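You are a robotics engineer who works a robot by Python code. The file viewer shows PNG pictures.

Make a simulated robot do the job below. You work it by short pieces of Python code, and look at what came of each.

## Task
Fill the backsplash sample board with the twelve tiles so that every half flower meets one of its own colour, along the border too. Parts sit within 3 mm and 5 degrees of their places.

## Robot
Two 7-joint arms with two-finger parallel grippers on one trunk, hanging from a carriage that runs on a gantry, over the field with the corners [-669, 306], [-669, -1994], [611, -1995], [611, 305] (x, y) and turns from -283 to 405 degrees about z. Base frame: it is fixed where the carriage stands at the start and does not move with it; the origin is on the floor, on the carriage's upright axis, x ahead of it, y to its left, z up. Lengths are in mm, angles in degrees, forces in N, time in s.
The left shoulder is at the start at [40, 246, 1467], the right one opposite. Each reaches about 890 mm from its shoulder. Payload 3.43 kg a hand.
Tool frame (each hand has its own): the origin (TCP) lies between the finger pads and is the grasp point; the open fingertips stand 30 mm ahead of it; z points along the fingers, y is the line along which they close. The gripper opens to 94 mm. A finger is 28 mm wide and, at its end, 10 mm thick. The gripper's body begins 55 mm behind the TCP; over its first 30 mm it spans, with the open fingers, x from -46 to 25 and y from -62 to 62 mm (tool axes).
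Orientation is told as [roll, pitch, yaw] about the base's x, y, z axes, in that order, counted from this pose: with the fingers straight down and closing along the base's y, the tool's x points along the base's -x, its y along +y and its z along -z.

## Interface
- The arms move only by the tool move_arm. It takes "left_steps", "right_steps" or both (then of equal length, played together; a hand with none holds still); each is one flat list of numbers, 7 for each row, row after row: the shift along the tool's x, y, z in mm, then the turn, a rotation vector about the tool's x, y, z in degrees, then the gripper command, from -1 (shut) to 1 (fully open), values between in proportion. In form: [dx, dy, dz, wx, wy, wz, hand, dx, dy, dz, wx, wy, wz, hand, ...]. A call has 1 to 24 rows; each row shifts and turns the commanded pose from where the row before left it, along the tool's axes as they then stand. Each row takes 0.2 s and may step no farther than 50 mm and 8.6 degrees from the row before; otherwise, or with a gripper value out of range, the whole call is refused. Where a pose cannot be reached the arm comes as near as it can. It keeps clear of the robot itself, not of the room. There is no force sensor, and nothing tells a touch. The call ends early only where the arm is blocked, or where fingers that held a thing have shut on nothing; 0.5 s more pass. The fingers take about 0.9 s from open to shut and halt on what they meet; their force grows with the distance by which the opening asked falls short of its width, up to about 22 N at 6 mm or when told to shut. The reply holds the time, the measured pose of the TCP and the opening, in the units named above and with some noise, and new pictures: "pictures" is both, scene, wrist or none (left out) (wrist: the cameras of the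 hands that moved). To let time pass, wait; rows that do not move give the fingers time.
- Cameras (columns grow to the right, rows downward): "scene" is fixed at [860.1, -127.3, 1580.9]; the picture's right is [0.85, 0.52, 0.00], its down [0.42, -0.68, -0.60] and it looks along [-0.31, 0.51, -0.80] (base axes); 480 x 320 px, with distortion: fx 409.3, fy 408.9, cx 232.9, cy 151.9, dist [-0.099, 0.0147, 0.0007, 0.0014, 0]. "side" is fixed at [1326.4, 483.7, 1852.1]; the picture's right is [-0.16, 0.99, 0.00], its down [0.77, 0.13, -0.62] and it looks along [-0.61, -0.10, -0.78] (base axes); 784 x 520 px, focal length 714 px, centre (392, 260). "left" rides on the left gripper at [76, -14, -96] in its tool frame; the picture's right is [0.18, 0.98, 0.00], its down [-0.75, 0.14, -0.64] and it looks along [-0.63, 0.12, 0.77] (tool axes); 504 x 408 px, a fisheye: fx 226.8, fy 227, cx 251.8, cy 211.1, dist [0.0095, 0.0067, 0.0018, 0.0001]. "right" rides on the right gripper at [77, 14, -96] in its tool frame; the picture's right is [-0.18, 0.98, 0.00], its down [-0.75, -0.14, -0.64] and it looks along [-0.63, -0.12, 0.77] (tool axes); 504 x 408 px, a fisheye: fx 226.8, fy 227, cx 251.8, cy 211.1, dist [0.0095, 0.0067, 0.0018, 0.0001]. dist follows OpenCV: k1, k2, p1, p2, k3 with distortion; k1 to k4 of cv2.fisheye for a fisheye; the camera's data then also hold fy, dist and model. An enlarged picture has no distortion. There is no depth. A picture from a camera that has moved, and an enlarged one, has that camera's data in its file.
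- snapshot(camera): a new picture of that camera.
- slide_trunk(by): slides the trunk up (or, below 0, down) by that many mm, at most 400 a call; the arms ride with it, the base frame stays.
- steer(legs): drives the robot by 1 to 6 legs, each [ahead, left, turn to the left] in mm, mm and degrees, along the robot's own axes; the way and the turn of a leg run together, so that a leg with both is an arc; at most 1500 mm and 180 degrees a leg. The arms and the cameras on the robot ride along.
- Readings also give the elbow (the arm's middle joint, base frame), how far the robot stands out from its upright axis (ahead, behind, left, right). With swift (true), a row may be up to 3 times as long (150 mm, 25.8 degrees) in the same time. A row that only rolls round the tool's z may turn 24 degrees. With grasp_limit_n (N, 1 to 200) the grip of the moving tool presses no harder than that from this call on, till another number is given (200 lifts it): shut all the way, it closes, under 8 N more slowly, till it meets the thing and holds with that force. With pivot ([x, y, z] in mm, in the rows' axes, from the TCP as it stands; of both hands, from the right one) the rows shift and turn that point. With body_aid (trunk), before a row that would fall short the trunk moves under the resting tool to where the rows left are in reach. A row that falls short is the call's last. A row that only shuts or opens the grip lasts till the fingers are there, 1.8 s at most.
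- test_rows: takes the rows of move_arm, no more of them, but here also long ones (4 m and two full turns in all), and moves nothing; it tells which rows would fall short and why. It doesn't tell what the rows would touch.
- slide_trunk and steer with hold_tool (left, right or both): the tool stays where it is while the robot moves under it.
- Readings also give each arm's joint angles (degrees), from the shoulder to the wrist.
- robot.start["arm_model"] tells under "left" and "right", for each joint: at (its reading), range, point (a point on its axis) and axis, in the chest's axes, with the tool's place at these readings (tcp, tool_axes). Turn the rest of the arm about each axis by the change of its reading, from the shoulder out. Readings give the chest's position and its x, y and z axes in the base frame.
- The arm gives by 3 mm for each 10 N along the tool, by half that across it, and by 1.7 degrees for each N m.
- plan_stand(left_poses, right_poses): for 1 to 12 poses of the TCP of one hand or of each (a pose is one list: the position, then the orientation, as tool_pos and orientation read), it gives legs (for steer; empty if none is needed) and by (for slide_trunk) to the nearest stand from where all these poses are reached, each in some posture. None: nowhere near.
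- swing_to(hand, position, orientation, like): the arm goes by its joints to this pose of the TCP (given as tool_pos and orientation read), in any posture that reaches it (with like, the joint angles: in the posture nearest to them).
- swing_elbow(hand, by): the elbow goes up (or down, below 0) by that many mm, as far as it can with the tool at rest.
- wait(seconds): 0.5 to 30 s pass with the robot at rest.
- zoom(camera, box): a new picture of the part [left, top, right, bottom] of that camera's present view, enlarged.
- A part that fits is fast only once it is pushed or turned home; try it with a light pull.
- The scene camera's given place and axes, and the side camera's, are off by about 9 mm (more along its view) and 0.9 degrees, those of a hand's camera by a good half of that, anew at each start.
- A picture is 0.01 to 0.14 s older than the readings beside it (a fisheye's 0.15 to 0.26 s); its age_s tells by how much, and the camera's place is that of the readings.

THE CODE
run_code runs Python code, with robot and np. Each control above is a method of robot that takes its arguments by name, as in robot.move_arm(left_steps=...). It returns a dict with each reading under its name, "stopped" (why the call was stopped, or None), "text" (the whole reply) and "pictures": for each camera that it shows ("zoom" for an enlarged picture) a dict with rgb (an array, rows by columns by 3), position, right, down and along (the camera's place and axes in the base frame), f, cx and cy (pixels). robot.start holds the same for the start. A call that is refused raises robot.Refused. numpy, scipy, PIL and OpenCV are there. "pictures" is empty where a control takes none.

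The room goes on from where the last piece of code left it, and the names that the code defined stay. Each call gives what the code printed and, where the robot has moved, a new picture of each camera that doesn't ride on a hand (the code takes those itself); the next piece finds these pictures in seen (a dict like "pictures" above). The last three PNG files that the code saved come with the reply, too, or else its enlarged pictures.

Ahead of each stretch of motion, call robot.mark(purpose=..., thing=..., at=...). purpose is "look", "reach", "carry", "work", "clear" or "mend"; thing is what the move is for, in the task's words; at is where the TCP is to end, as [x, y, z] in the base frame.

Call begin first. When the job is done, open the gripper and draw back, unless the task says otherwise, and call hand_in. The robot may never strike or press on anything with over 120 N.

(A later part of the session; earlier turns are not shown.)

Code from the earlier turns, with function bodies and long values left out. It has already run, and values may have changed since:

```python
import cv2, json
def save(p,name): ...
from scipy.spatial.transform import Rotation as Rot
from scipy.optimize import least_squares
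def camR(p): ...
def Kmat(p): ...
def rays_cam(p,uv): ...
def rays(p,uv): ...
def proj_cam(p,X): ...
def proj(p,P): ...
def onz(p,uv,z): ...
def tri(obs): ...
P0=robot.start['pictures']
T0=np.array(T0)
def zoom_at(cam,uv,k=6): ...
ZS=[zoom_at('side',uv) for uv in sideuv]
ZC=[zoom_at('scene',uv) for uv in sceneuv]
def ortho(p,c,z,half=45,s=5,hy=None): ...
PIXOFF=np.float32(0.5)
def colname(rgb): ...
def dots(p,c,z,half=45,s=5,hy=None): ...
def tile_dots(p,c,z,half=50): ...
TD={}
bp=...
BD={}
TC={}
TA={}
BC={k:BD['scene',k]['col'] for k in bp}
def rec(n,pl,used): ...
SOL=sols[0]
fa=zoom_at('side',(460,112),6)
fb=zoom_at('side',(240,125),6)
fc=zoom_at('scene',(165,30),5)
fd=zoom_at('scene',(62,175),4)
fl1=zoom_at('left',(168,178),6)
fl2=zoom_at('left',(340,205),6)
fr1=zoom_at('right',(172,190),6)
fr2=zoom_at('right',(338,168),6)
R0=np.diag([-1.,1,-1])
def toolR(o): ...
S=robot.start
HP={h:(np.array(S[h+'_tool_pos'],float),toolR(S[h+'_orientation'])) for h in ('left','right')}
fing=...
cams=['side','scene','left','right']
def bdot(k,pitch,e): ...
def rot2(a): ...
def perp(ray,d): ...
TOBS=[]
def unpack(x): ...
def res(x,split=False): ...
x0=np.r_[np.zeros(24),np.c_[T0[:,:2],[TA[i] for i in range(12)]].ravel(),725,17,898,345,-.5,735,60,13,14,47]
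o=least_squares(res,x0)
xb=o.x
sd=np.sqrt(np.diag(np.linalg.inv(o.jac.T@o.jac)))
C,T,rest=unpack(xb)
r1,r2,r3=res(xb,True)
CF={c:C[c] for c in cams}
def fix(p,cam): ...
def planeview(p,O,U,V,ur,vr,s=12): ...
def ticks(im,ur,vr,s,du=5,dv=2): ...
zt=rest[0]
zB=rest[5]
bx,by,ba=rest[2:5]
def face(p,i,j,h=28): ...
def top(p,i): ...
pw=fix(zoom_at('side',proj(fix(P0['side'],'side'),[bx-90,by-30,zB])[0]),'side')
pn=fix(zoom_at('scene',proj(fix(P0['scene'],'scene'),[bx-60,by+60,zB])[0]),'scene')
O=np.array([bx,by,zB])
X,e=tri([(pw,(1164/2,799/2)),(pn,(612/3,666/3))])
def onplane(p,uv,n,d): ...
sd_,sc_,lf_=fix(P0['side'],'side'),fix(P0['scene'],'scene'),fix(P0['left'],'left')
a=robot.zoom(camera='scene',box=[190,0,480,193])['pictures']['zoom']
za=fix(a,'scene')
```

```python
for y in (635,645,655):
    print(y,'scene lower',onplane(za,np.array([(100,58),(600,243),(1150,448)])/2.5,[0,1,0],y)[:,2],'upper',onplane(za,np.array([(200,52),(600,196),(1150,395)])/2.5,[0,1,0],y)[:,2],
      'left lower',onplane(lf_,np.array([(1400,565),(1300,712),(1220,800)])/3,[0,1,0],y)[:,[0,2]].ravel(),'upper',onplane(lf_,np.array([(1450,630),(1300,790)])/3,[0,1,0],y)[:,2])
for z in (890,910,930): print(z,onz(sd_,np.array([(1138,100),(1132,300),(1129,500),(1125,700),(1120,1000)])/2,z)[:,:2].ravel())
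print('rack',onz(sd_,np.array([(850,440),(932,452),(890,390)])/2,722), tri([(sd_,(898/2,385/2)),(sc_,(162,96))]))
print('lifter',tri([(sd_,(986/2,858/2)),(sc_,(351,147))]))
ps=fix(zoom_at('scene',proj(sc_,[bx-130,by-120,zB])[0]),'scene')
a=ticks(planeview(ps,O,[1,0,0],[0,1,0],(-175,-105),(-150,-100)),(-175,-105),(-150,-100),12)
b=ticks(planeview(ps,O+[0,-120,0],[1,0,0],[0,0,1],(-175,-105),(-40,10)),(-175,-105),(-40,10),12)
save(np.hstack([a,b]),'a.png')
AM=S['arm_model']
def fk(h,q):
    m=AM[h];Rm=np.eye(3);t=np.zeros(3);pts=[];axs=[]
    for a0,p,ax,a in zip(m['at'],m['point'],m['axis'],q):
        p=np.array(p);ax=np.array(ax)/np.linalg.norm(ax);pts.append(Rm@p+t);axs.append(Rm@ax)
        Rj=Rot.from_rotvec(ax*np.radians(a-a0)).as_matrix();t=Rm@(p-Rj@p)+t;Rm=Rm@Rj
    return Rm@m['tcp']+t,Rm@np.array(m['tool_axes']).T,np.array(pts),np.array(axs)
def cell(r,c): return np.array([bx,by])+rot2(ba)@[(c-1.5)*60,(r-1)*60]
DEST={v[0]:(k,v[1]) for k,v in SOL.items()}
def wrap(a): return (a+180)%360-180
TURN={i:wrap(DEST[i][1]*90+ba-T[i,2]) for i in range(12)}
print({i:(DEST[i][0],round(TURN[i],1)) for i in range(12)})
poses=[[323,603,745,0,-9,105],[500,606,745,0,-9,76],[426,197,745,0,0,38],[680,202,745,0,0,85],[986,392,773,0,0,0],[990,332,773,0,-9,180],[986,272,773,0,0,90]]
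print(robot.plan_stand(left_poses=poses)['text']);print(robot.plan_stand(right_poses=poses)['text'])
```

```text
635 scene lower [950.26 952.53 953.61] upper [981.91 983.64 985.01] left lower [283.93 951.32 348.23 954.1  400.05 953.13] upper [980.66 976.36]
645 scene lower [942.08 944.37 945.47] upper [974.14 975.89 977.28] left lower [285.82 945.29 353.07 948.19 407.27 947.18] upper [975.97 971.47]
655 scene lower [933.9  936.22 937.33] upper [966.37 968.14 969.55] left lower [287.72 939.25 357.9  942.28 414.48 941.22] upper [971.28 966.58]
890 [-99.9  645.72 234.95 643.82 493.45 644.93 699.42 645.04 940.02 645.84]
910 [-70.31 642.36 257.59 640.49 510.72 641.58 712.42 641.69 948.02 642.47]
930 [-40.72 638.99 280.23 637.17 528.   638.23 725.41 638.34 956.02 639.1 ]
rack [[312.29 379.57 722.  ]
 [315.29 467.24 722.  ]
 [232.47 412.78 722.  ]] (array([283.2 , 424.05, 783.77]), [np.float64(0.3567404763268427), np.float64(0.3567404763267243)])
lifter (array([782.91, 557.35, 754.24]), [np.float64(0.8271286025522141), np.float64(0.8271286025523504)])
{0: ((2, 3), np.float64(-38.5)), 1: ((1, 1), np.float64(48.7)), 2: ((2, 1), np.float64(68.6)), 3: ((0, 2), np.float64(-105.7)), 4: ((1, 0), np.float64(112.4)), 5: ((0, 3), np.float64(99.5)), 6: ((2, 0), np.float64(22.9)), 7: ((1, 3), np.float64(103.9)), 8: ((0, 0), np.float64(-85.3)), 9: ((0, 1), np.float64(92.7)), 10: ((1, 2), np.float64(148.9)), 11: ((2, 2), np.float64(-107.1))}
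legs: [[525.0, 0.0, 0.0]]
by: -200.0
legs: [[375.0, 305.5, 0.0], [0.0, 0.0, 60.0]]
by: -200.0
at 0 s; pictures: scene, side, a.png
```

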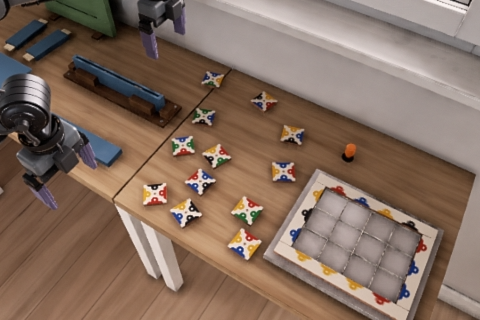

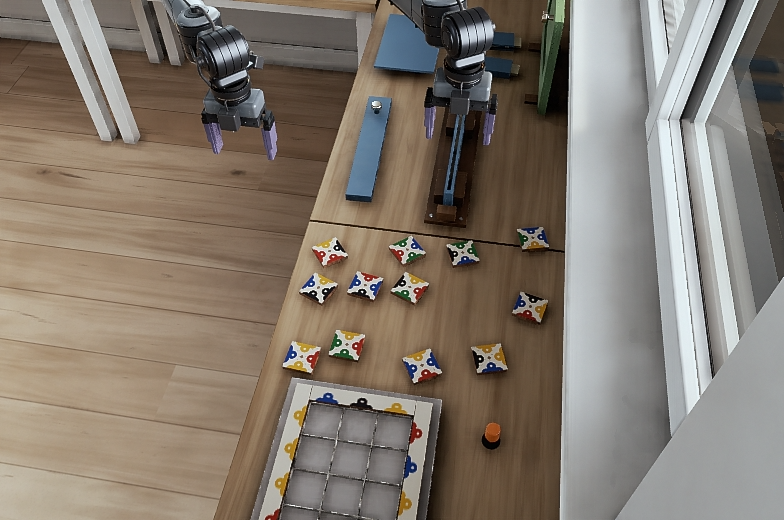

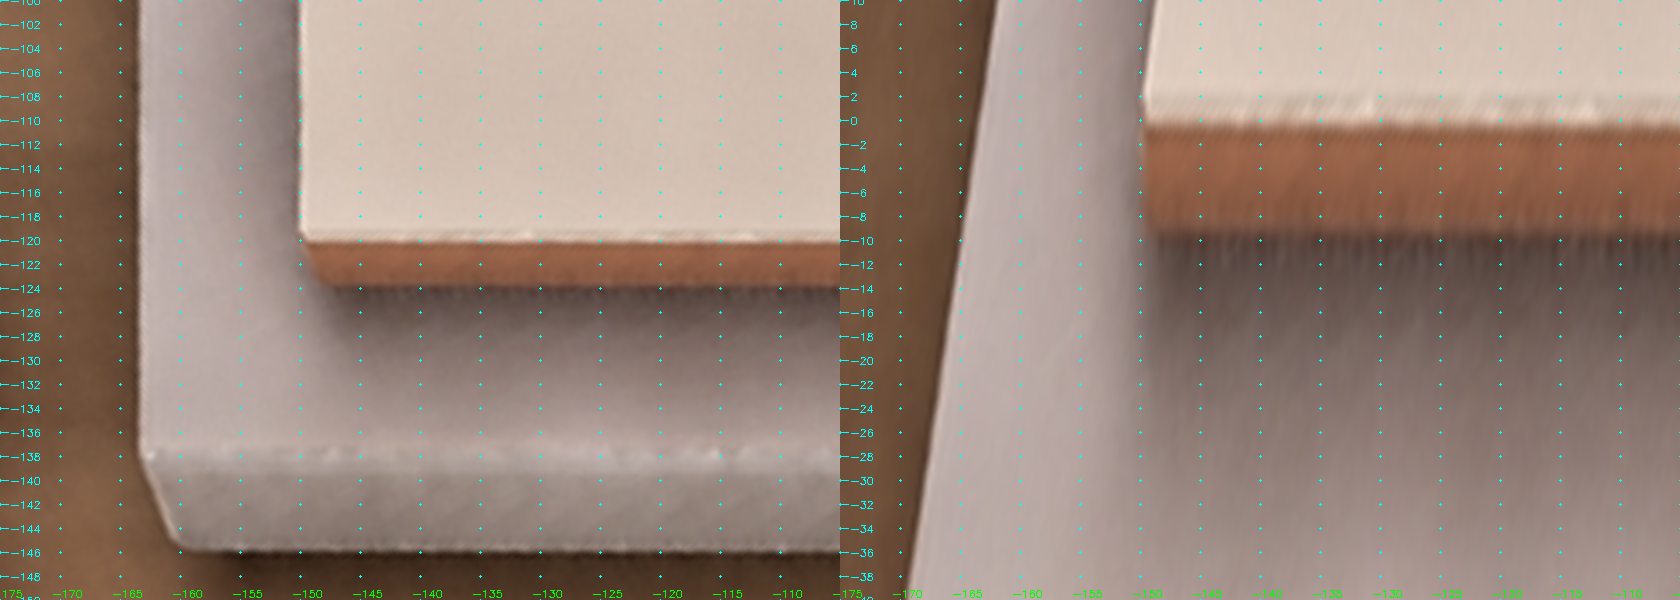

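```python
gb=onz(sd_,np.array([(1085,228),(1052,195)])/2,710);print('green panel base',gb,'top',onplane(sd_,(1110/2,42/2),[1,0,0],gb[0,0]))
print('rack far end',onplane(sc_,(75,55),[0,1,0],424))
a_,l_=238.7,-207.3
for th in range(0,91,10):
    t=np.radians(th);b=(2/np.pi)*np.array([a_*np.sin(t)+l_*(np.cos(t)-1),a_*(1-np.cos(t))+l_*np.sin(t)])
    print(th,b,'left outer finger',b+rot2(th)@[320,496],'right',b+rot2(th)@[390,44])
def fclear(i,yaw,left,op=70):
    pts=np.array([[x,s*y] for x in np.linspace(-14,14,15) for y in (op/2,op/2+11) for s in (1,-1)])@rot2(yaw).T+T[i,:2];m=99
    for j in left:
        if j==i: continue
        q=np.abs((pts-T[j,:2])@rot2(T[j,2]))-28;m=min(m,np.linalg.norm(np.maximum(q,0),axis=1).min())
    q=np.abs(pts-[bx,by])-[164,134];m=min(m,np.linalg.norm(np.maximum(q,0),axis=1).min())
    return m
for i in range(12): print(i,DEST[i][0],[(py,round(py-TURN[i]),round(fclear(i,py-TURN[i],range(12)))) for py in (-90,0,90,180) if -45<py-TURN[i]<215])
```

```text
green panel base [[ -90.08  615.14  710.  ]
 [-147.42  572.17  710.  ]] top [[-90.08 601.75 965.65]]
rack far end [[-54.65 424.   781.5 ]]
0 [0. 0.] left outer finger [320. 496.] right [390.  44.]
10 [ 28.39 -20.61] left outer finger [257.4  523.42] right [404.83  90.45]
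20 [ 59.93 -35.97] left outer finger [190.99 539.56] right [411.36 138.76]
30 [ 93.66 -45.63] left outer finger [122.79 543.92] right [409.41 187.48]
40 [128.55 -49.28] left outer finger [ 54.87 536.37] right [399.03 235.12]
50 [163.55 -46.81] left outer finger [-10.72 517.14] right [380.53 280.23]
60 [197.59 -38.31] left outer finger [-71.96 486.82] right [354.48 321.44]
70 [229.63 -24.03] left outer finger [-127.01  446.32] right [321.67 357.5 ]
80 [258.71  -4.39] left outer finger [-174.19  396.88] right [283.1  387.32]
90 [283.93  19.99] left outer finger [-212.07  339.99] right [239.93 409.99]
0 (2, 3) [(0, 39, 21), (90, 129, 26)]
1 (1, 1) [(90, 41, 32), (180, 131, 18)]
2 (2, 1) [(90, 21, 28), (180, 111, 63)]
3 (0, 2) [(-90, 16, 78), (0, 106, 96), (90, 196, 78)]
4 (1, 0) [(90, -22, 11), (180, 68, 11)]
5 (0, 3) [(90, -9, 5), (180, 81, 42)]
6 (2, 0) [(0, -23, 9), (90, 67, 23), (180, 157, 9)]
7 (1, 3) [(90, -14, 88), (180, 76, 57)]
8 (0, 0) [(-90, -5, 2), (0, 85, 5), (90, 175, 2)]
9 (0, 1) [(90, -3, 2), (180, 87, 32)]
10 (1, 2) [(180, 31, 34)]
11 (2, 2) [(-90, 17, 45), (0, 107, 69), (90, 197, 45)]
at 0 s; pictures: none, as the robot has not moved
```

```python
robot.mark(purpose='reach',thing='tile',at=[float(T[1,0]),float(T[1,1]),745.])
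r=robot.steer(legs=[[a_,l_,90]]);print(r['text'])
last=r
s1=robot.snapshot(camera='right')['pictures']['right'];s2=robot.snapshot(camera='right')['pictures']['right'];s3=robot.snapshot(camera='left')['pictures']['left']
z=zoom_at('right',(60,150),3)
for p in (s1,s2,z): print({a:(np.round(b,4).tolist() if a not in('rgb','model') else '') for a,b in p.items()})
save(cv2.resize(np.hstack([s3['rgb'],s1['rgb']]),None,fx=1.6,fy=1.6,interpolation=cv2.INTER_CUBIC),'c.png')
```

```text
t: 4.4
left_tool_pos: [-149.0, 338.8, 998.0]
left_orientation: [0.0, -0.1, 90.4]
left_finger_gap: 93.8
left_joint angles: [-6.8, -5.3, 34.4, 113.4, -1.9, -104.8, -32.9]
left_elbow: [54.2, 43.4, 1127.1]
right_tool_pos: [241.4, 411.8, 967.2]
right_orientation: [0.1, 0.0, 90.3]
right_finger_gap: 94.1
right_joint angles: [7.8, -7.2, -37.1, 87.3, -7.9, -97.9, 45.5]
right_elbow: [473.0, 132.4, 1140.3]
trunk travel left (down, up): [-620.0, 161.0]
robot x, y, heading: [290.3, 20.6, 90.5]
stands out: [444.0, 94.0, 496.0, 310.0]
chest position: [289.3, 20.7, 1467.2]
chest axes: [[-0.0071, 1.0, -0.0002], [-1.0, -0.0071, 0.0001], [0.0001, 0.0002, 1.0]]
cut short: leg 1
{'position': [227.6, 334.1, 1063.7], 'right': [-0.9842, 0.1773, -0.0004], 'down': [0.1355, 0.7538, 0.643], 'along': [0.1143, 0.6327, -0.7659], 'f': 226.8, 'cx': 251.8, 'cy': 211.1, 'fy': 227.0, 'dist': [0.0095, 0.0067, 0.0018, 0.0001], 'model': '', 'age_s': 0.23, 'rgb': ''}
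{'position': [227.6, 334.1, 1063.7], 'right': [-0.9842, 0.1773, -0.0004], 'down': [0.1355, 0.7538, 0.643], 'along': [0.1143, 0.6327, -0.7659], 'f': 226.8, 'cx': 251.8, 'cy': 211.1, 'fy': 227.0, 'dist': [0.0095, 0.0067, 0.0018, 0.0001], 'model': '', 'age_s': 0.23, 'rgb': ''}
{'position': [227.6, 334.1, 1063.7], 'right': [-0.9842, 0.1773, -0.0004], 'down': [0.1355, 0.7538, 0.643], 'along': [0.1143, 0.6327, -0.7659], 'f': 229.5, 'cx': 491.9, 'cy': 491.9, 'age_s': 0.23, 'rgb': ''}
at 4 s; pictures: scene, side, c.png
```

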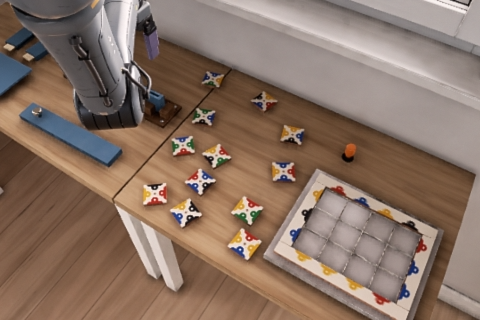

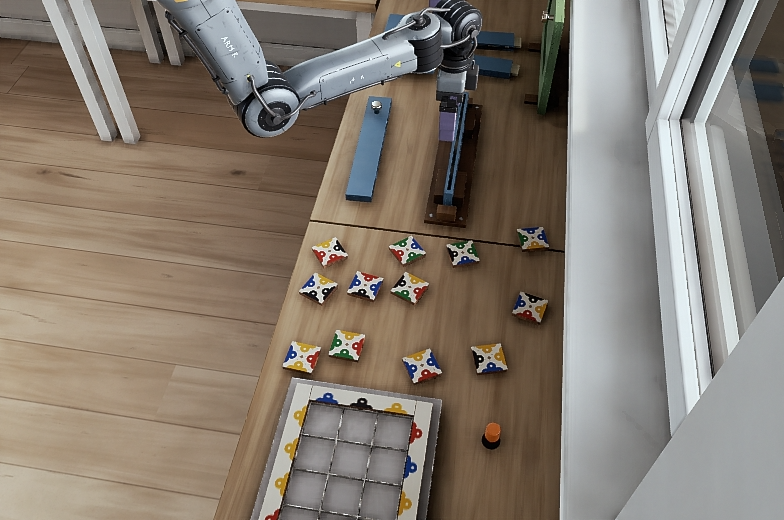

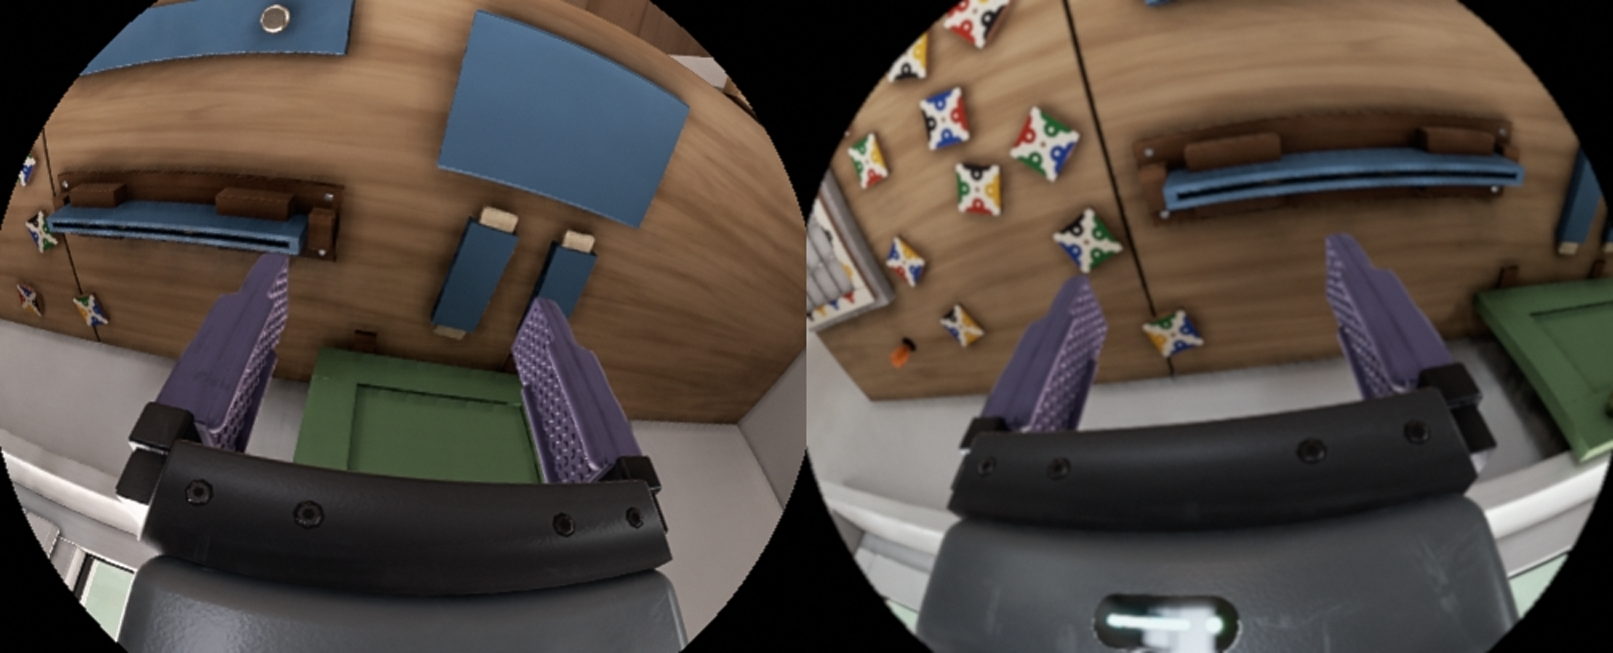

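```python
t_,R_=HP['right'];HE=[R_.T@(CF['right'][0]-t_),CF['right'][1]@R_]   # camera place in tool, tool->camera rotation
RD=rest[1];EB=rest[7]
onboard={};ontable=set(range(12))
def handcam(p,pose):
    q=dict(p);q['position']=pose[0]+pose[1]@HE[0];q['right'],q['down'],q['along']=HE[1]@pose[1].T;return q
def rpose(r): return np.array(r['right_tool_pos'],float),toolR(r['right_orientation'])
def tdots(x,y,a,z): return np.array([np.r_[[x,y]+rot2(a+90*j)@[RD,0],z] for j in range(4)])
def groups(skip=()):
    G=[(('T',i),tdots(*T[i],zt),TC[i]) for i in ontable if i not in skip]
    G+=[(k,np.array([np.r_[[bx,by]+rot2(ba)@bdot(k,60,EB),zB]]),BC[k]) for k in bp]
    return G
def hzoom(pose,X,rad):
    base=handcam(P0['right'],pose);u=proj(base,X+np.array([[rad,0,0],[-rad,0,0],[0,rad,0],[0,-rad,0]]));c=u.mean(0);h=max(np.abs(u-c).max()*1.1,40)
    box=[max(c[0]-h,0),max(c[1]-h,0),min(c[0]+h,504),min(c[1]+h,408)]
    return handcam(robot.zoom(camera='right',box=[float(b) for b in box])['pictures']['zoom'],pose)
def visible(pose,X,gap,maxang=56):
    Xt=pose[1].T@(X-pose[0]);d=HE[1]@(Xt-HE[0]);u=proj_cam(P0['right'],d)[0]
    if np.degrees(np.arccos(d[2]/np.linalg.norm(d)))>maxang or not(12<u[0]<492 and 12<u[1]<400): return False
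    L=HE[0]+np.linspace(0,1,200)[:,None]*(Xt-HE[0])
    if ((abs(L[:,0])<17)&(abs(L[:,1])>gap/2-3)&(abs(L[:,1])<gap/2+17)&(L[:,2]<32)).any(): return False
    if ((abs(L[:,0])<27)&(abs(L[:,1])<64)&(L[:,2]<-52)).any(): return False
    return True
def pnp(pose,obs):
    def f(x):
        Rr=Rot.from_rotvec(np.radians(x[3:])).as_matrix()@pose[1];t=pose[0]+x[:3]
        return np.r_[np.ravel([perp(ray,HE[1]@(Rr.T@(X-t)-HE[0])) for _,X,ray in obs])/.08,x/[2,2,2,.3,.3,.3]]
    o=least_squares(f,np.zeros(6));o=least_squares(f,o.x,loss='soft_l1');x=o.x
    return (pose[0]+x[:3],Rot.from_rotvec(np.radians(x[3:])).as_matrix()@pose[1]),o.fun[:-6].std()*.08
VIEWS=[]
def eul(Rr): return Rot.from_matrix(Rr@R0).as_euler('xyz',degrees=True)
def locate(r,skip=(),nmax=12):
    pose=rpose(r);gap=r['right_finger_gap'];obs=[];n=0
    for k,X,cols in sorted(groups(skip),key=lambda g:np.linalg.norm(g[1].mean(0)-pose[0])):
        vis=[visible(pose,x,gap) for x in X]
        if not any(vis) or np.linalg.norm(X.mean(0)[:2]-pose[0][:2])>330: continue
        rad=32 if len(X)>1 else 14
        D,_=dots(hzoom(pose,X.mean(0),rad),X.mean(0),X[0,2],rad)
        for j,x in enumerate(X):
            m=[d for d in D if np.linalg.norm(d['X']-x)<7 and d['col']==cols[j] and 4<d['dia']<6.2]
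            if m and vis[j]: obs.append(((k,j),x,m[0]['ray']))
        n+=1
        if n>=nmax: break
    vp,e=pnp(pose,obs);VIEWS.append((pose,obs))
    print('read',pose[0],eul(pose[1]),'seen',vp[0],eul(vp[1]),'n',len(obs),'rms %.3f'%e,'gap',gap)
    return vp
vp=locate(last);print(HE)
CMD=[vp[0].copy(),toolR([0,0,eul(vp[1])[2]])]
def gv(mm): return mm/47-1
def rows_for(poses,grips,start=None):
    p,Rr=start or CMD;out=[]
    for (q,Q),g in zip(poses,grips):
        out+=list(Rr.T@(q-p))+list(np.degrees(Rot.from_matrix(Rr.T@Q).as_rotvec()))+[g];p,Rr=q,Q
    return [float(v) for v in out]
def ss(u): u=np.clip(u,0,1);return u*u*(3-2*u)
def path(a,b,via=(),rad=45,vmax=42,wmax=8.2,r0=0.,r1=1.,nmin=3,nmax=24):
    P=[np.array(a[0],float)]+[np.array(v,float) for v in via]+[np.array(b[0],float)];pts=[P[0]]
    for k in range(1,len(P)-1):
        l0,l1=np.linalg.norm(P[k]-P[k-1]),np.linalg.norm(P[k+1]-P[k])
        A=P[k]+(P[k-1]-P[k])/l0*min(rad,l0*(.85 if k==1 else .5));B=P[k]+(P[k+1]-P[k])/l1*min(rad,l1*(.85 if k==len(P)-2 else .5))
        pts+=[(1-u)**2*A+2*u*(1-u)*P[k]+u*u*B for u in np.linspace(0,1,20)]
    pts=np.array(pts+[P[-1]]);s=np.r_[0,np.cumsum(np.linalg.norm(np.diff(pts,axis=0),axis=1)+1e-9)]
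    u=np.linspace(0,1,600);X=np.c_[[np.interp(u*s[-1],s,pts[:,k]) for k in range(3)]].T
    rv=Rot.from_matrix(b[1]@a[1].T).as_rotvec();w=np.clip((u-r0)/(r1-r0),0,1);w=.75*w+.25*ss(w)
    m=np.r_[0,np.cumsum(((np.diff(u)*s[-1]/vmax)**8+(np.diff(w)*np.degrees(np.linalg.norm(rv))/wmax)**8)**(1/8))]
    N=int(min(max(np.ceil(m[-1]+3),nmin),nmax));ramp=min(N/2,N-m[-1]);assert ramp>.5,(N,m[-1])
    tt=np.linspace(0,N,50*N+1);v=np.minimum(1,np.minimum(tt,N-tt)/ramp);c=np.r_[0,np.cumsum((v[1:]+v[:-1])/2)];c=c[50::50]/c[-1]*m[-1]
    uu=np.interp(c,m,u)
    return [(np.array([np.interp(x,u,X[:,k]) for k in range(3)]),Rot.from_rotvec(rv*np.interp(x,u,w)).as_matrix()@a[1]) for x in uu]
def go(poses,grips,**kw):
    global last
    if np.isscalar(grips): grips=[grips]*len(poses)
    r=robot.move_arm(right_steps=rows_for(poses,grips),**kw);CMD[0],CMD[1]=poses[-1][0].copy(),poses[-1][1].copy();last=r
    print('t',r['t'],'cmd',CMD[0],eul(CMD[1]),'got',r['right_tool_pos'],r['right_orientation'],'gap',r['right_finger_gap'],'q',r['right_joint angles'],'chest z',r['chest position'][2])
    if r['stopped']: print(r['text']);raise RuntimeError(r['stopped'])
    return r
pp=path(CMD,(np.r_[T[1,:2],960],toolR([0,0,T[1,2]+90])));print(len(pp),robot.test_rows(right_steps=rows_for(pp,[gv(70)]*len(pp)))['text'])
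```

```text
read [241.4 411.8 967.2] [ 0.1  0.  90.3] seen [243.21 411.87 967.55] [-0.05 -0.11 90.43] n 20 rms 0.029 gap 94.1
[array([ 73.61,  14.83, -93.73]), array([[-0.18,  0.98,  0.01],
       [-0.76, -0.13, -0.64],
       [-0.63, -0.12,  0.77]])]
9 every row is in reach
at 4 s; pictures: scene, side, 102_zoom.png, 103_zoom.png, 104_zoom.png
```

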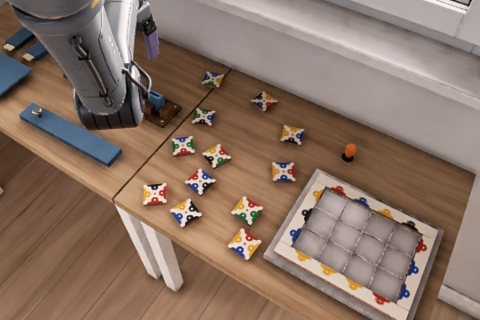

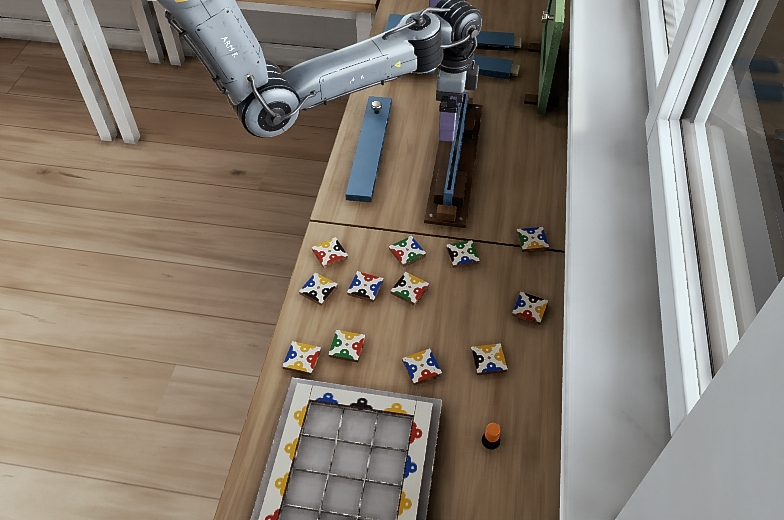

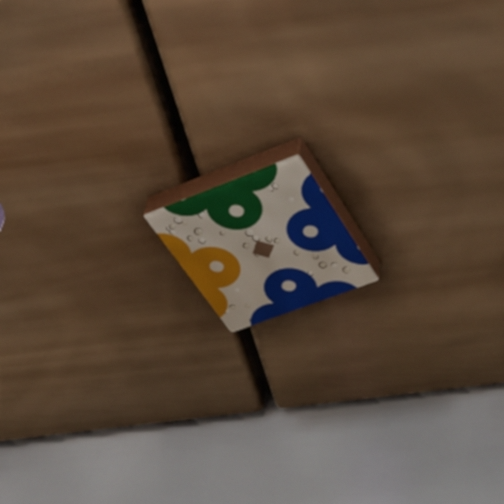

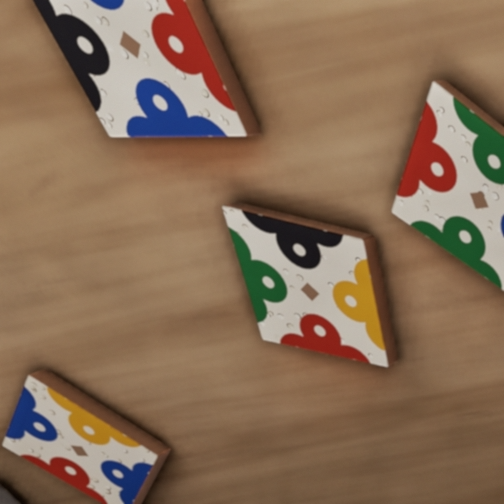

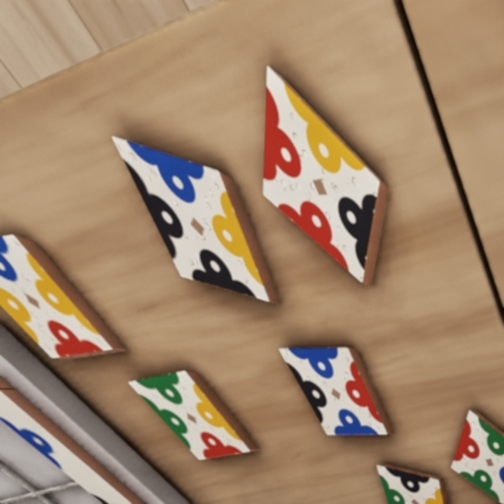

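```python
robot.mark(purpose='reach',thing='tile (green, blue, green, red)',at=[float(T[1,0]),float(T[1,1]),744.5])
pp=path(CMD,(np.r_[T[1,:2],952],toolR([0,0,T[1,2]+90])))
go(pp,gv(70))
last=robot.slide_trunk(by=-170);print(last['text']);CMD[0][2]-=170
vp=locate(last)
def look(name='c.png'):
    p=robot.snapshot(camera='right')['pictures']['right'];X=np.array(last['right_tool_pos'])-[0,0,25]
    u=proj(sd_,X)[0];s=zoom_at('side',u) if u[1]<505 else zoom_at('scene',proj(sc_,X)[0],5)
    save(np.hstack([cv2.resize(p['rgb'],(642,520),interpolation=cv2.INTER_CUBIC),cv2.resize(s['rgb'],(784,520),interpolation=cv2.INTER_CUBIC)]),name);return s
look();
```

```text
t 6.6 cmd [396.65 354.54 952.  ] [  0.     0.   131.24] got [395.4, 354.1, 952.2] [0.0, 0.2, 131.3] gap 70.3 q [-11.9, -0.8, -15.1, 108.1, -29.2, -98.0, 2.8] chest z 1467.2
t: 9.2
left_tool_pos: [-146.9, 337.7, 829.5]
left_orientation: [0.0, -0.1, 90.4]
left_finger_gap: 93.8
left_joint angles: [-6.9, -5.3, 34.3, 113.6, -1.7, -104.9, -33.0]
left_elbow: [56.1, 44.2, 957.1]
right_tool_pos: [396.8, 354.0, 783.3]
right_orientation: [0.0, 0.2, 131.2]
right_finger_gap: 70.3
right_joint angles: [-11.9, -1.0, -14.8, 108.1, -30.0, -98.1, 3.2]
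right_elbow: [519.7, 20.7, 960.0]
trunk travel left (down, up): [-450.0, 331.0]
robot x, y, heading: [290.4, 20.7, 90.5]
stands out: [386.0, 94.0, 496.0, 305.0]
chest position: [290.4, 22.1, 1296.0]
chest axes: [[-0.0073, 1.0, 0.0001], [-1.0, -0.0073, -0.0001], [-0.0001, -0.0001, 1.0]]
read [396.8 354.  783.3] [  0.    0.2 131.2] seen [395.72 353.77 782.24] [  0.05   0.06 131.18] n 14 rms 0.029 gap 70.3
at 9 s; pictures: scene, side, c.png
```

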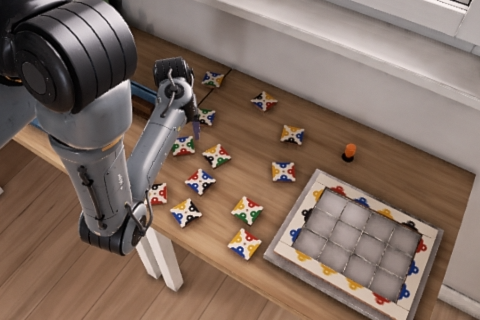

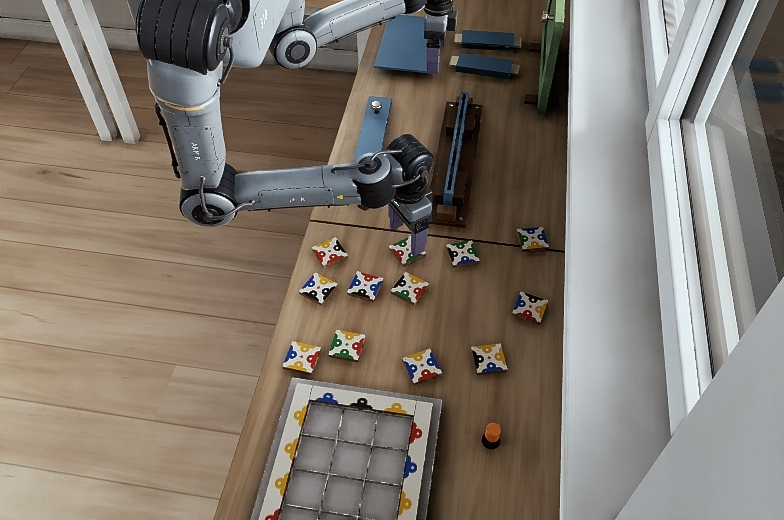

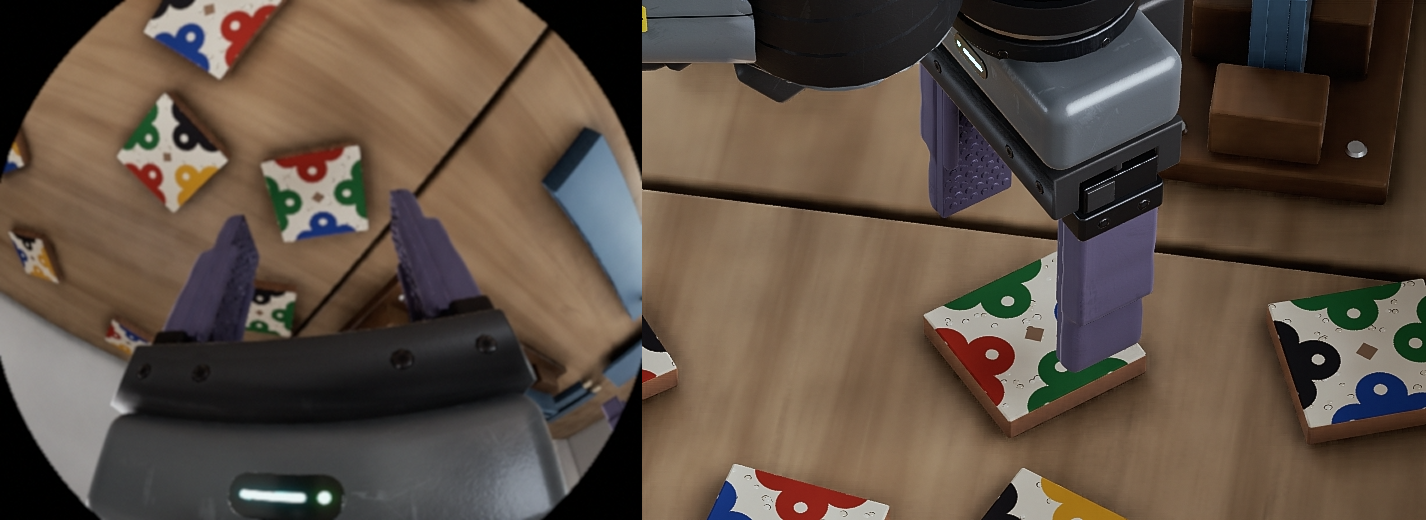

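```python
def sync(vp,k=1.):
    CMD[0]=vp[0].copy();CMD[1]=Rot.from_rotvec(k*Rot.from_matrix(vp[1]@CMD[1].T).as_rotvec()).as_matrix()@CMD[1]
sync(vp,.5)
tp=[(np.r_[T[1,:2],744.7],toolR([0,0,131.2])),(np.r_[T[1,:2],800],toolR([0,0,131.2])),(np.r_[cell(1,1),800],toolR([0,0,180])),(np.r_[cell(1,3),765],toolR([0,-10,180])),(np.r_[cell(2,3),773],toolR([0,0,90]))]
print(robot.test_rows(right_steps=rows_for(tp,[0]*len(tp)))['text'])
tgt=(np.r_[T[1,:2],zt+30-4.5],toolR([0,0,T[1,2]+90]))
pp=path(CMD,tgt,vmax=25)
go(pp+[pp[-1]],[gv(70)]*len(pp)+[-1],grasp_limit_n=12)
vp=locate(last,skip=[1])
def held(pose,guess):
    # guess: (centre, axes) of the tile's top in the tool frame; returns the same, measured
    c=pose[0]+pose[1]@guess[0];D,_=dots(hzoom(pose,c,30),c,c[2],30)
    L=np.array([np.r_[rot2(90*j)@[RD,0],0] for j in range(4)]);obs=[]
    for l in L:
        X=c+pose[1]@guess[1]@l;m=[d for d in D if np.linalg.norm(d['X']-X)<7 and 4<d['dia']<6.2]
        if m: obs.append((l,m[0]['ray']))
    def f(x):
        Rr=Rot.from_rotvec(np.radians(x[3:])).as_matrix()@guess[1]
        return np.r_[np.ravel([perp(ray,HE[1]@(guess[0]+x[:3]+Rr@l-HE[0])) for l,ray in obs])/.04,x/[3,3,3,2,2,2]]
    o=least_squares(f,np.zeros(6));x=o.x
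    print('in hand',guess[0]+x[:3],'change',x,'n',len(obs),'rms %.3f'%(o.fun[:-6].std()*.04));assert len(obs)==4
    return guess[0]+x[:3],Rot.from_rotvec(np.radians(x[3:])).as_matrix()@guess[1]
def Rz(a): return Rot.from_euler('z',a,degrees=True).as_matrix()
def inhand(pose,i): return pose[1].T@(np.r_[T[i,:2],zt]-pose[0]),pose[1].T@Rz(T[i,2])
G=held(vp,inhand(vp,1));s=look()
```

```text
every row is in reach
t 11.7 cmd [396.65 354.54 744.73] [  0.     0.   131.24] got [394.5, 354.5, 745.0] [0.0, 0.1, 131.2] gap 55.4 q [-10.3, 2.5, -17.5, 102.0, -29.0, -91.7, 5.8] chest z 1296.0
read [394.5 354.5 745. ] [  0.    0.1 131.2] seen [395.88 355.19 745.24] [ -0.01   0.08 131.23] n 4 rms 0.019 gap 55.4
in hand [ 0.19  0.19 26.17] change [-0.77  0.33  0.16  0.05 -0.06  0.01] n 4 rms 0.026
at 12 s; pictures: scene, side, c.png
```

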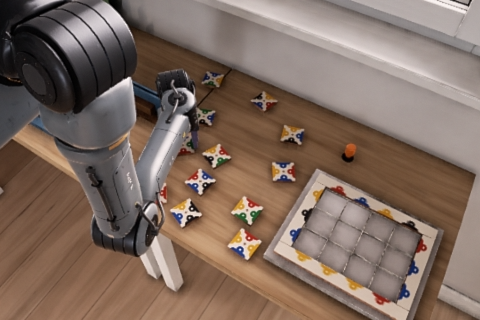

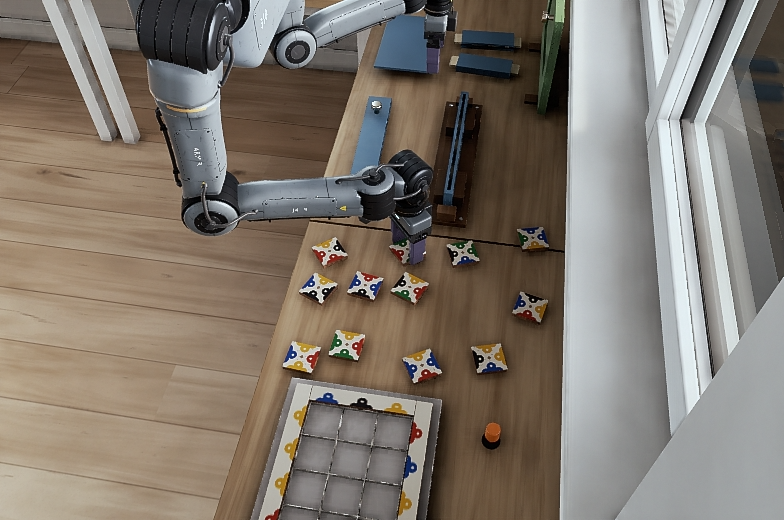

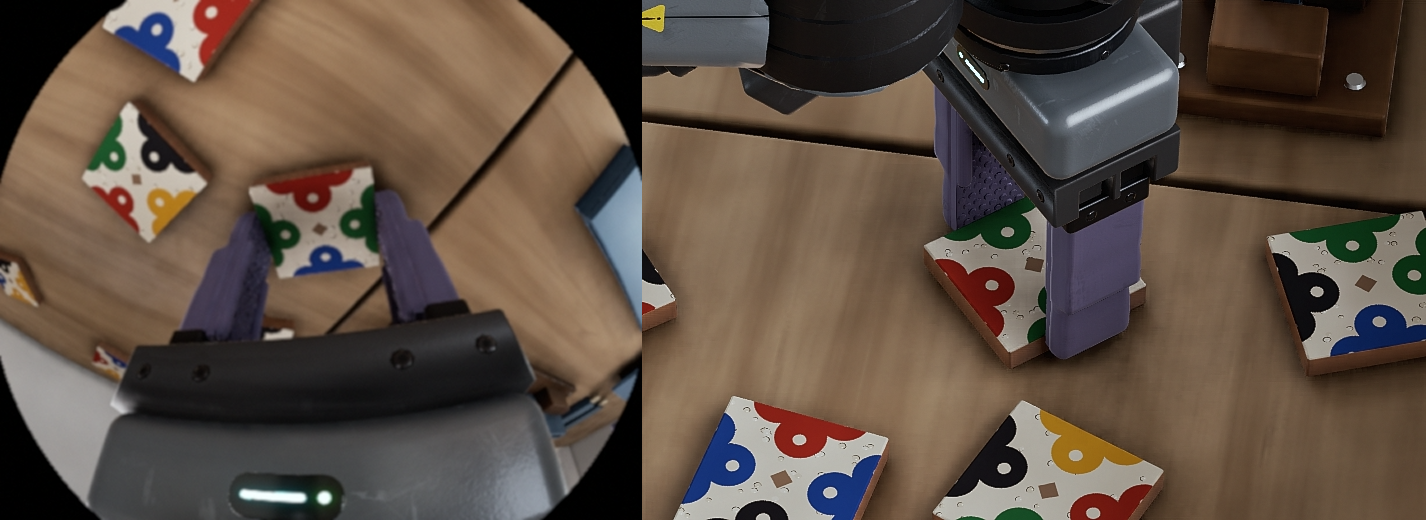

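```python
def placepose(i,G,dz):
    (r,c),k=DEST[i];Rr=Rz(ba+90*k)@G[1].T
    return np.r_[cell(r,c),zB+dz]-Rr@G[0],Rr
def nm(i): return 'tile ('+', '.join({'R':'red','G':'green','B':'blue','Y':'yellow','K':'black'}[c] for c in TC[i])+')'
def fl(v): return [round(float(x),1) for x in v]
def carry(i,G,dz,out=None):
    robot.mark(purpose='carry',thing=nm(i),at=fl(placepose(i,G,dz)[0]))
    tgt=placepose(i,G,15);h=tgt[0][2]+24
    via=[np.r_[CMD[0][:2],h] if out is None else out,np.r_[tgt[0][:2],h]]
    go(path(CMD,tgt,via,rad=60,r0=.04,r1=.97),-1)
def aim(i,G):
    vp=locate(last);G=held(vp,G);(r,c),k=DEST[i]
    print('tile off its pocket by',vp[0]+vp[1]@G[0]-np.r_[cell(r,c),zB],np.degrees(Rot.from_matrix(vp[1]@G[1]@Rz(-ba-90*k)).as_rotvec()))
    return vp,G
ontable.discard(1);carry(1,G,1);vp,G=aim(1,G);s=look()
```

```text
t 16.1 cmd [866.03 332.15 783.44] [  0.04   0.14 179.95] got [865.1, 332.8, 784.3] [-0.1, 0.2, 179.9] gap 55.3 q [4.7, 3.6, 55.7, 91.1, -17.1, -96.7, -128.3] chest z 1295.7
read [865.1 332.8 784.3] [ -0.1   0.2 179.9] seen [865.27 331.63 784.49] [ -0.04   0.13 179.91] n 5 rms 0.016 gap 55.3
in hand [ 0.26  0.23 25.96] change [ 0.07  0.04 -0.21 -0.28 -0.03 -0.05] n 4 rms 0.024
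tile off its pocket by [-0.69 -0.52 16.26] [-0.2   0.04  0.01]
at 16 s; pictures: scene, side, c.png
```

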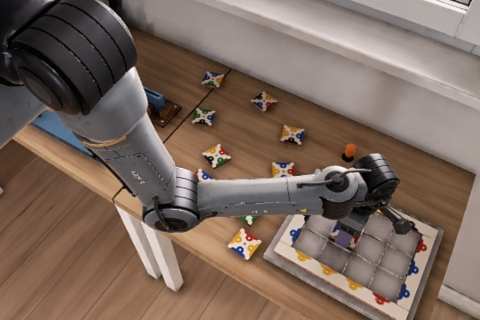

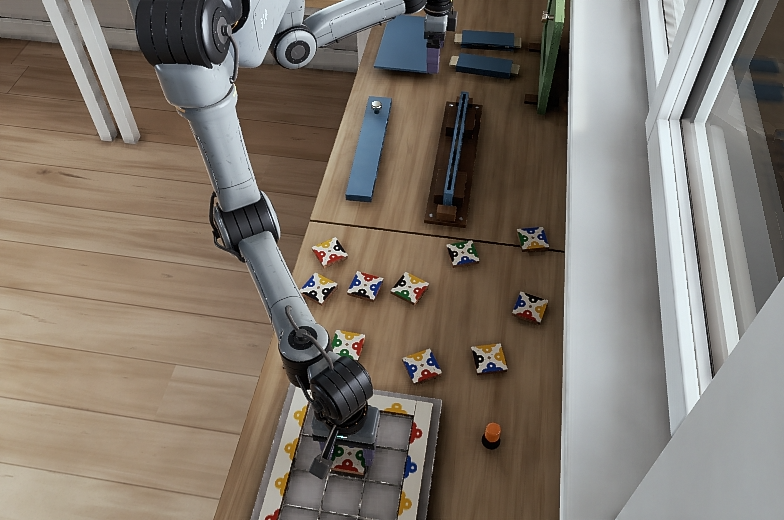

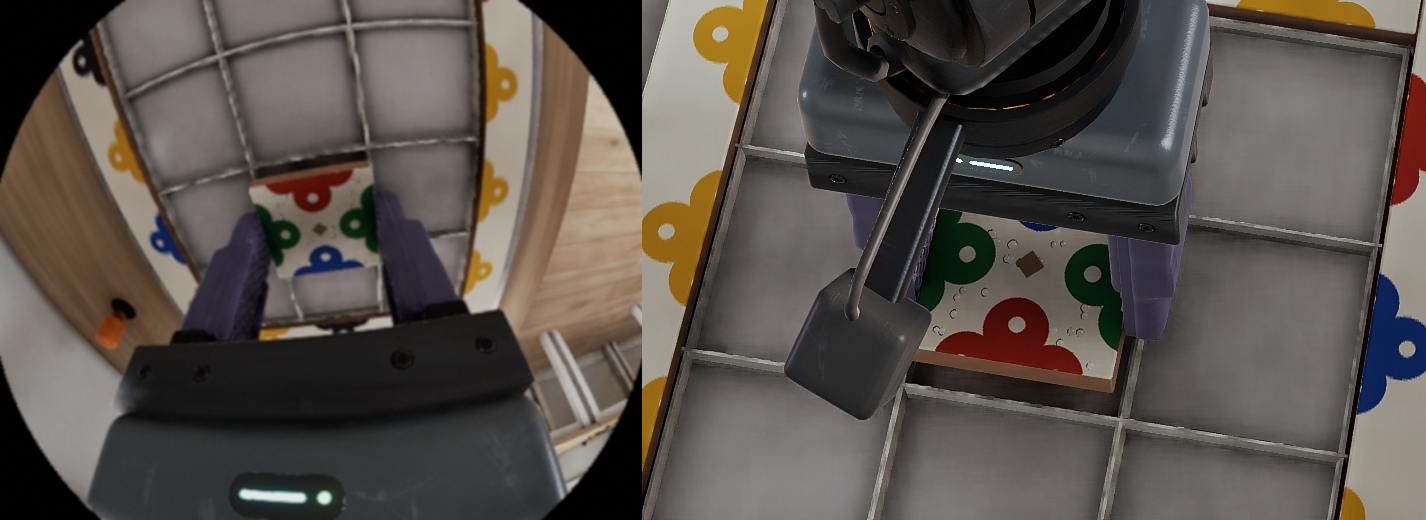

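```python
sync(vp,.5);G[1][:]=Rot.from_rotvec(Rot.from_matrix(G[1]@inhand(tgt,1)[1].T).as_rotvec()*[0,0,1]).as_matrix()@inhand(tgt,1)[1]
go(path(CMD,placepose(1,G,.8),vmax=20,nmin=4),-1);vp,G2=aim(1,G);s=look()
```

```text
t 17.1 cmd [866.02 332.17 769.03] [  0.    0.  179.9] got [865.1, 332.9, 768.8] [0.0, 0.1, 179.8] gap 55.3 q [4.4, 4.2, 55.2, 88.4, -17.0, -94.4, -127.7] chest z 1295.8
read [865.1 332.9 768.8] [  0.    0.1 179.8] seen [865.44 332.75 770.66] [ -0.06   0.13 179.83] n 5 rms 0.008 gap 55.3
in hand [ 0.27  0.23 25.95] change [ 0.01  0.01 -0.01 -0.24 -0.15 -0.  ] n 4 rms 0.025
tile off its pocket by [-0.51  0.61  2.44] [-0.17  0.01 -0.07]
at 17 s; pictures: scene, side, c.png
```

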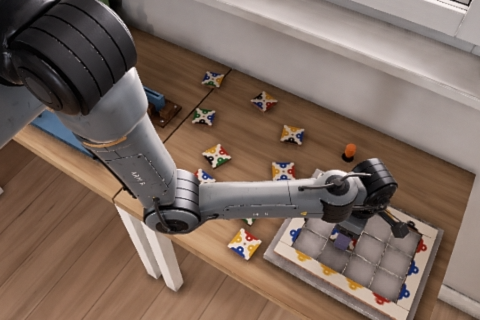

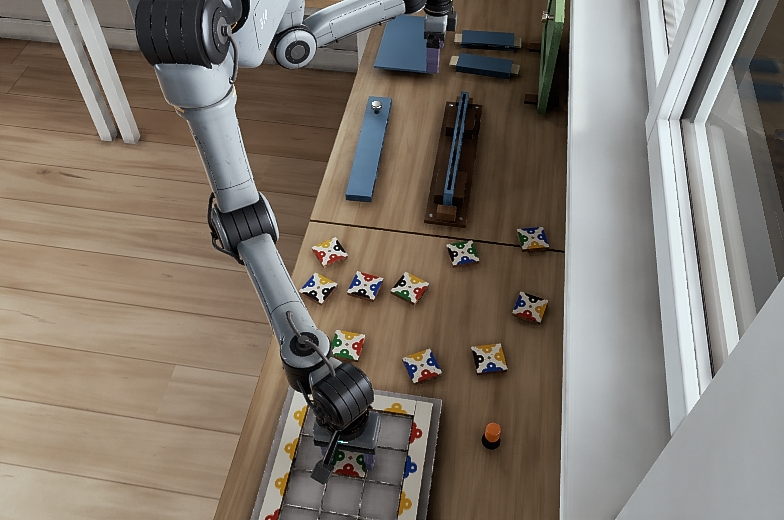

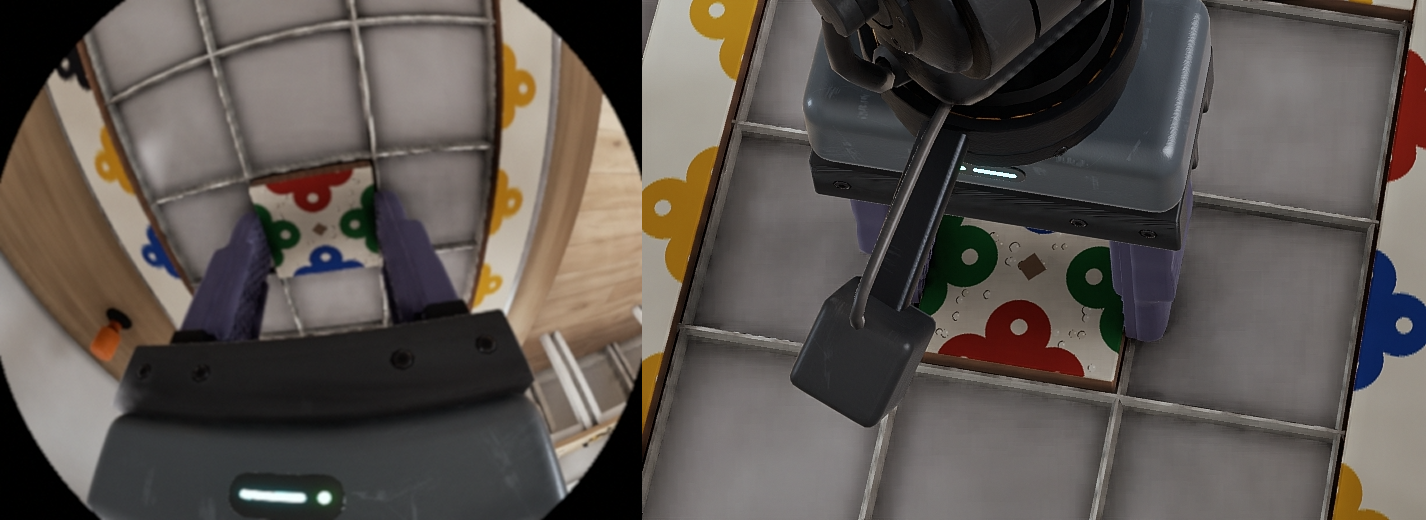

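```python
def fkw(q,cz=1296.):
    t,Rr,_,_=fk('right',q);return Rz(90.42)@t+[290.2,21,cz],Rz(90.42)@Rr
for q in ([-11.9,-1.0,-14.8,108.1,-30.0,-98.1,3.2],[-10.3,2.5,-17.5,102.0,-29.0,-91.7,5.8],[4.7,3.6,55.7,91.1,-17.1,-96.7,-128.3],last['right_joint angles']): print(fkw(q)[0],eul(fkw(q)[1]))
vp,G2=aim(1,G)
c=np.r_[cell(1,2)+[25,-25],zB-5];p=hzoom(vp,c,15);c2=np.r_[cell(1,1)+[25,-25],zB-2];p2=hzoom(vp,c2,10);c3=np.r_[cell(1,1)+[25,25],zB-2];p3=hzoom(vp,c3,10)
save(np.hstack([p3['rgb'],p2['rgb'],ticks(planeview(p,np.r_[cell(1,2)+[30,-30],zB-6],[1,0,0],[0,1,0],(-10.5,10.5),(-10.5,10.5),24),(-10.5,10.5),(-10.5,10.5),24,2,2)]),'a.png')
```

```text
[396.36 352.55 781.77] [  0.02   0.21 131.29]
[396.42 354.33 745.24] [ -0.06   0.09 131.27]
[866.13 331.42 783.6 ] [ -0.09   0.32 179.95]
[867.15 332.3  768.82] [ -0.04   0.15 179.78]
read [865.1 332.9 768.8] [  0.    0.1 179.8] seen [865.44 332.75 770.66] [ -0.06   0.13 179.83] n 5 rms 0.008 gap 55.3
in hand [ 0.27  0.23 25.95] change [ 0.01  0.   -0.01 -0.23 -0.15 -0.  ] n 4 rms 0.025
tile off its pocket by [-0.51  0.6   2.44] [-0.17  0.02 -0.06]
at 17 s; pictures: a.png
```

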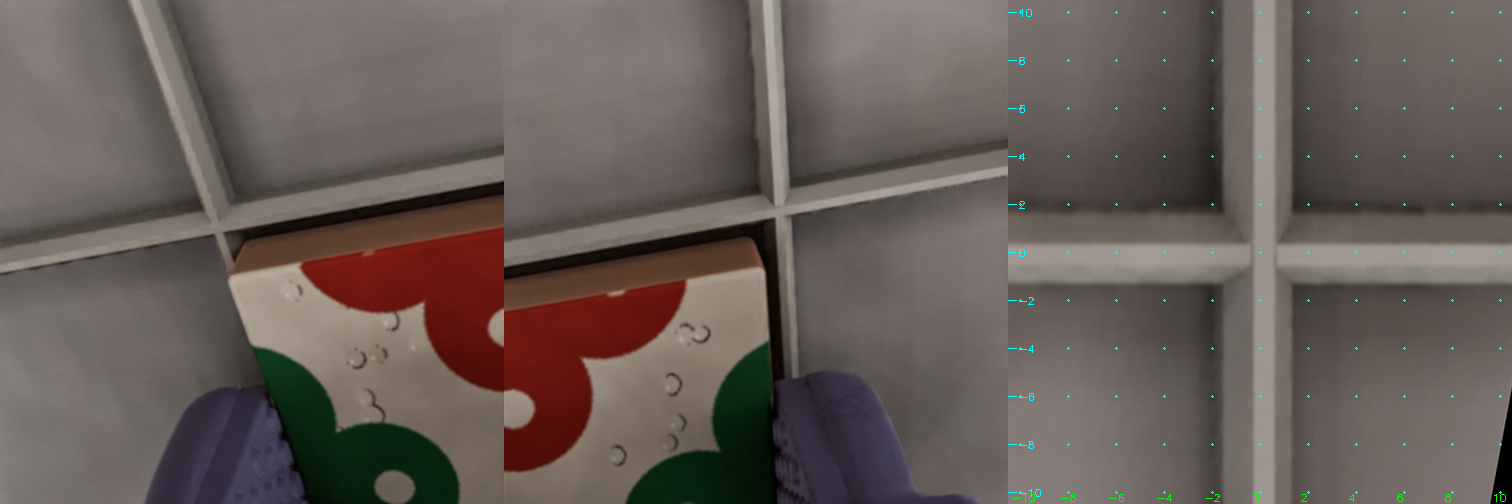

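```python
print(p['age_s'])
last=robot.wait(seconds=0.5);print(last['t'],last['right_joint angles']);vp,G2=aim(1,G);s=look()
```

```text
0.223
17.6 [4.3, 4.1, 55.2, 88.5, -17.0, -94.3, -127.7]
read [865.1 332.9 768.8] [  0.    0.2 179.8] seen [866.15 332.73 768.28] [ -0.05   0.1  179.91] n 5 rms 0.007 gap 55.3
in hand [ 0.26  0.23 25.96] change [-0.    0.01 -0.   -0.24 -0.18 -0.  ] n 4 rms 0.026
tile off its pocket by [0.17 0.58 0.04] [-0.19  0.08  0.01]
at 18 s; pictures: scene, side, c.png
```

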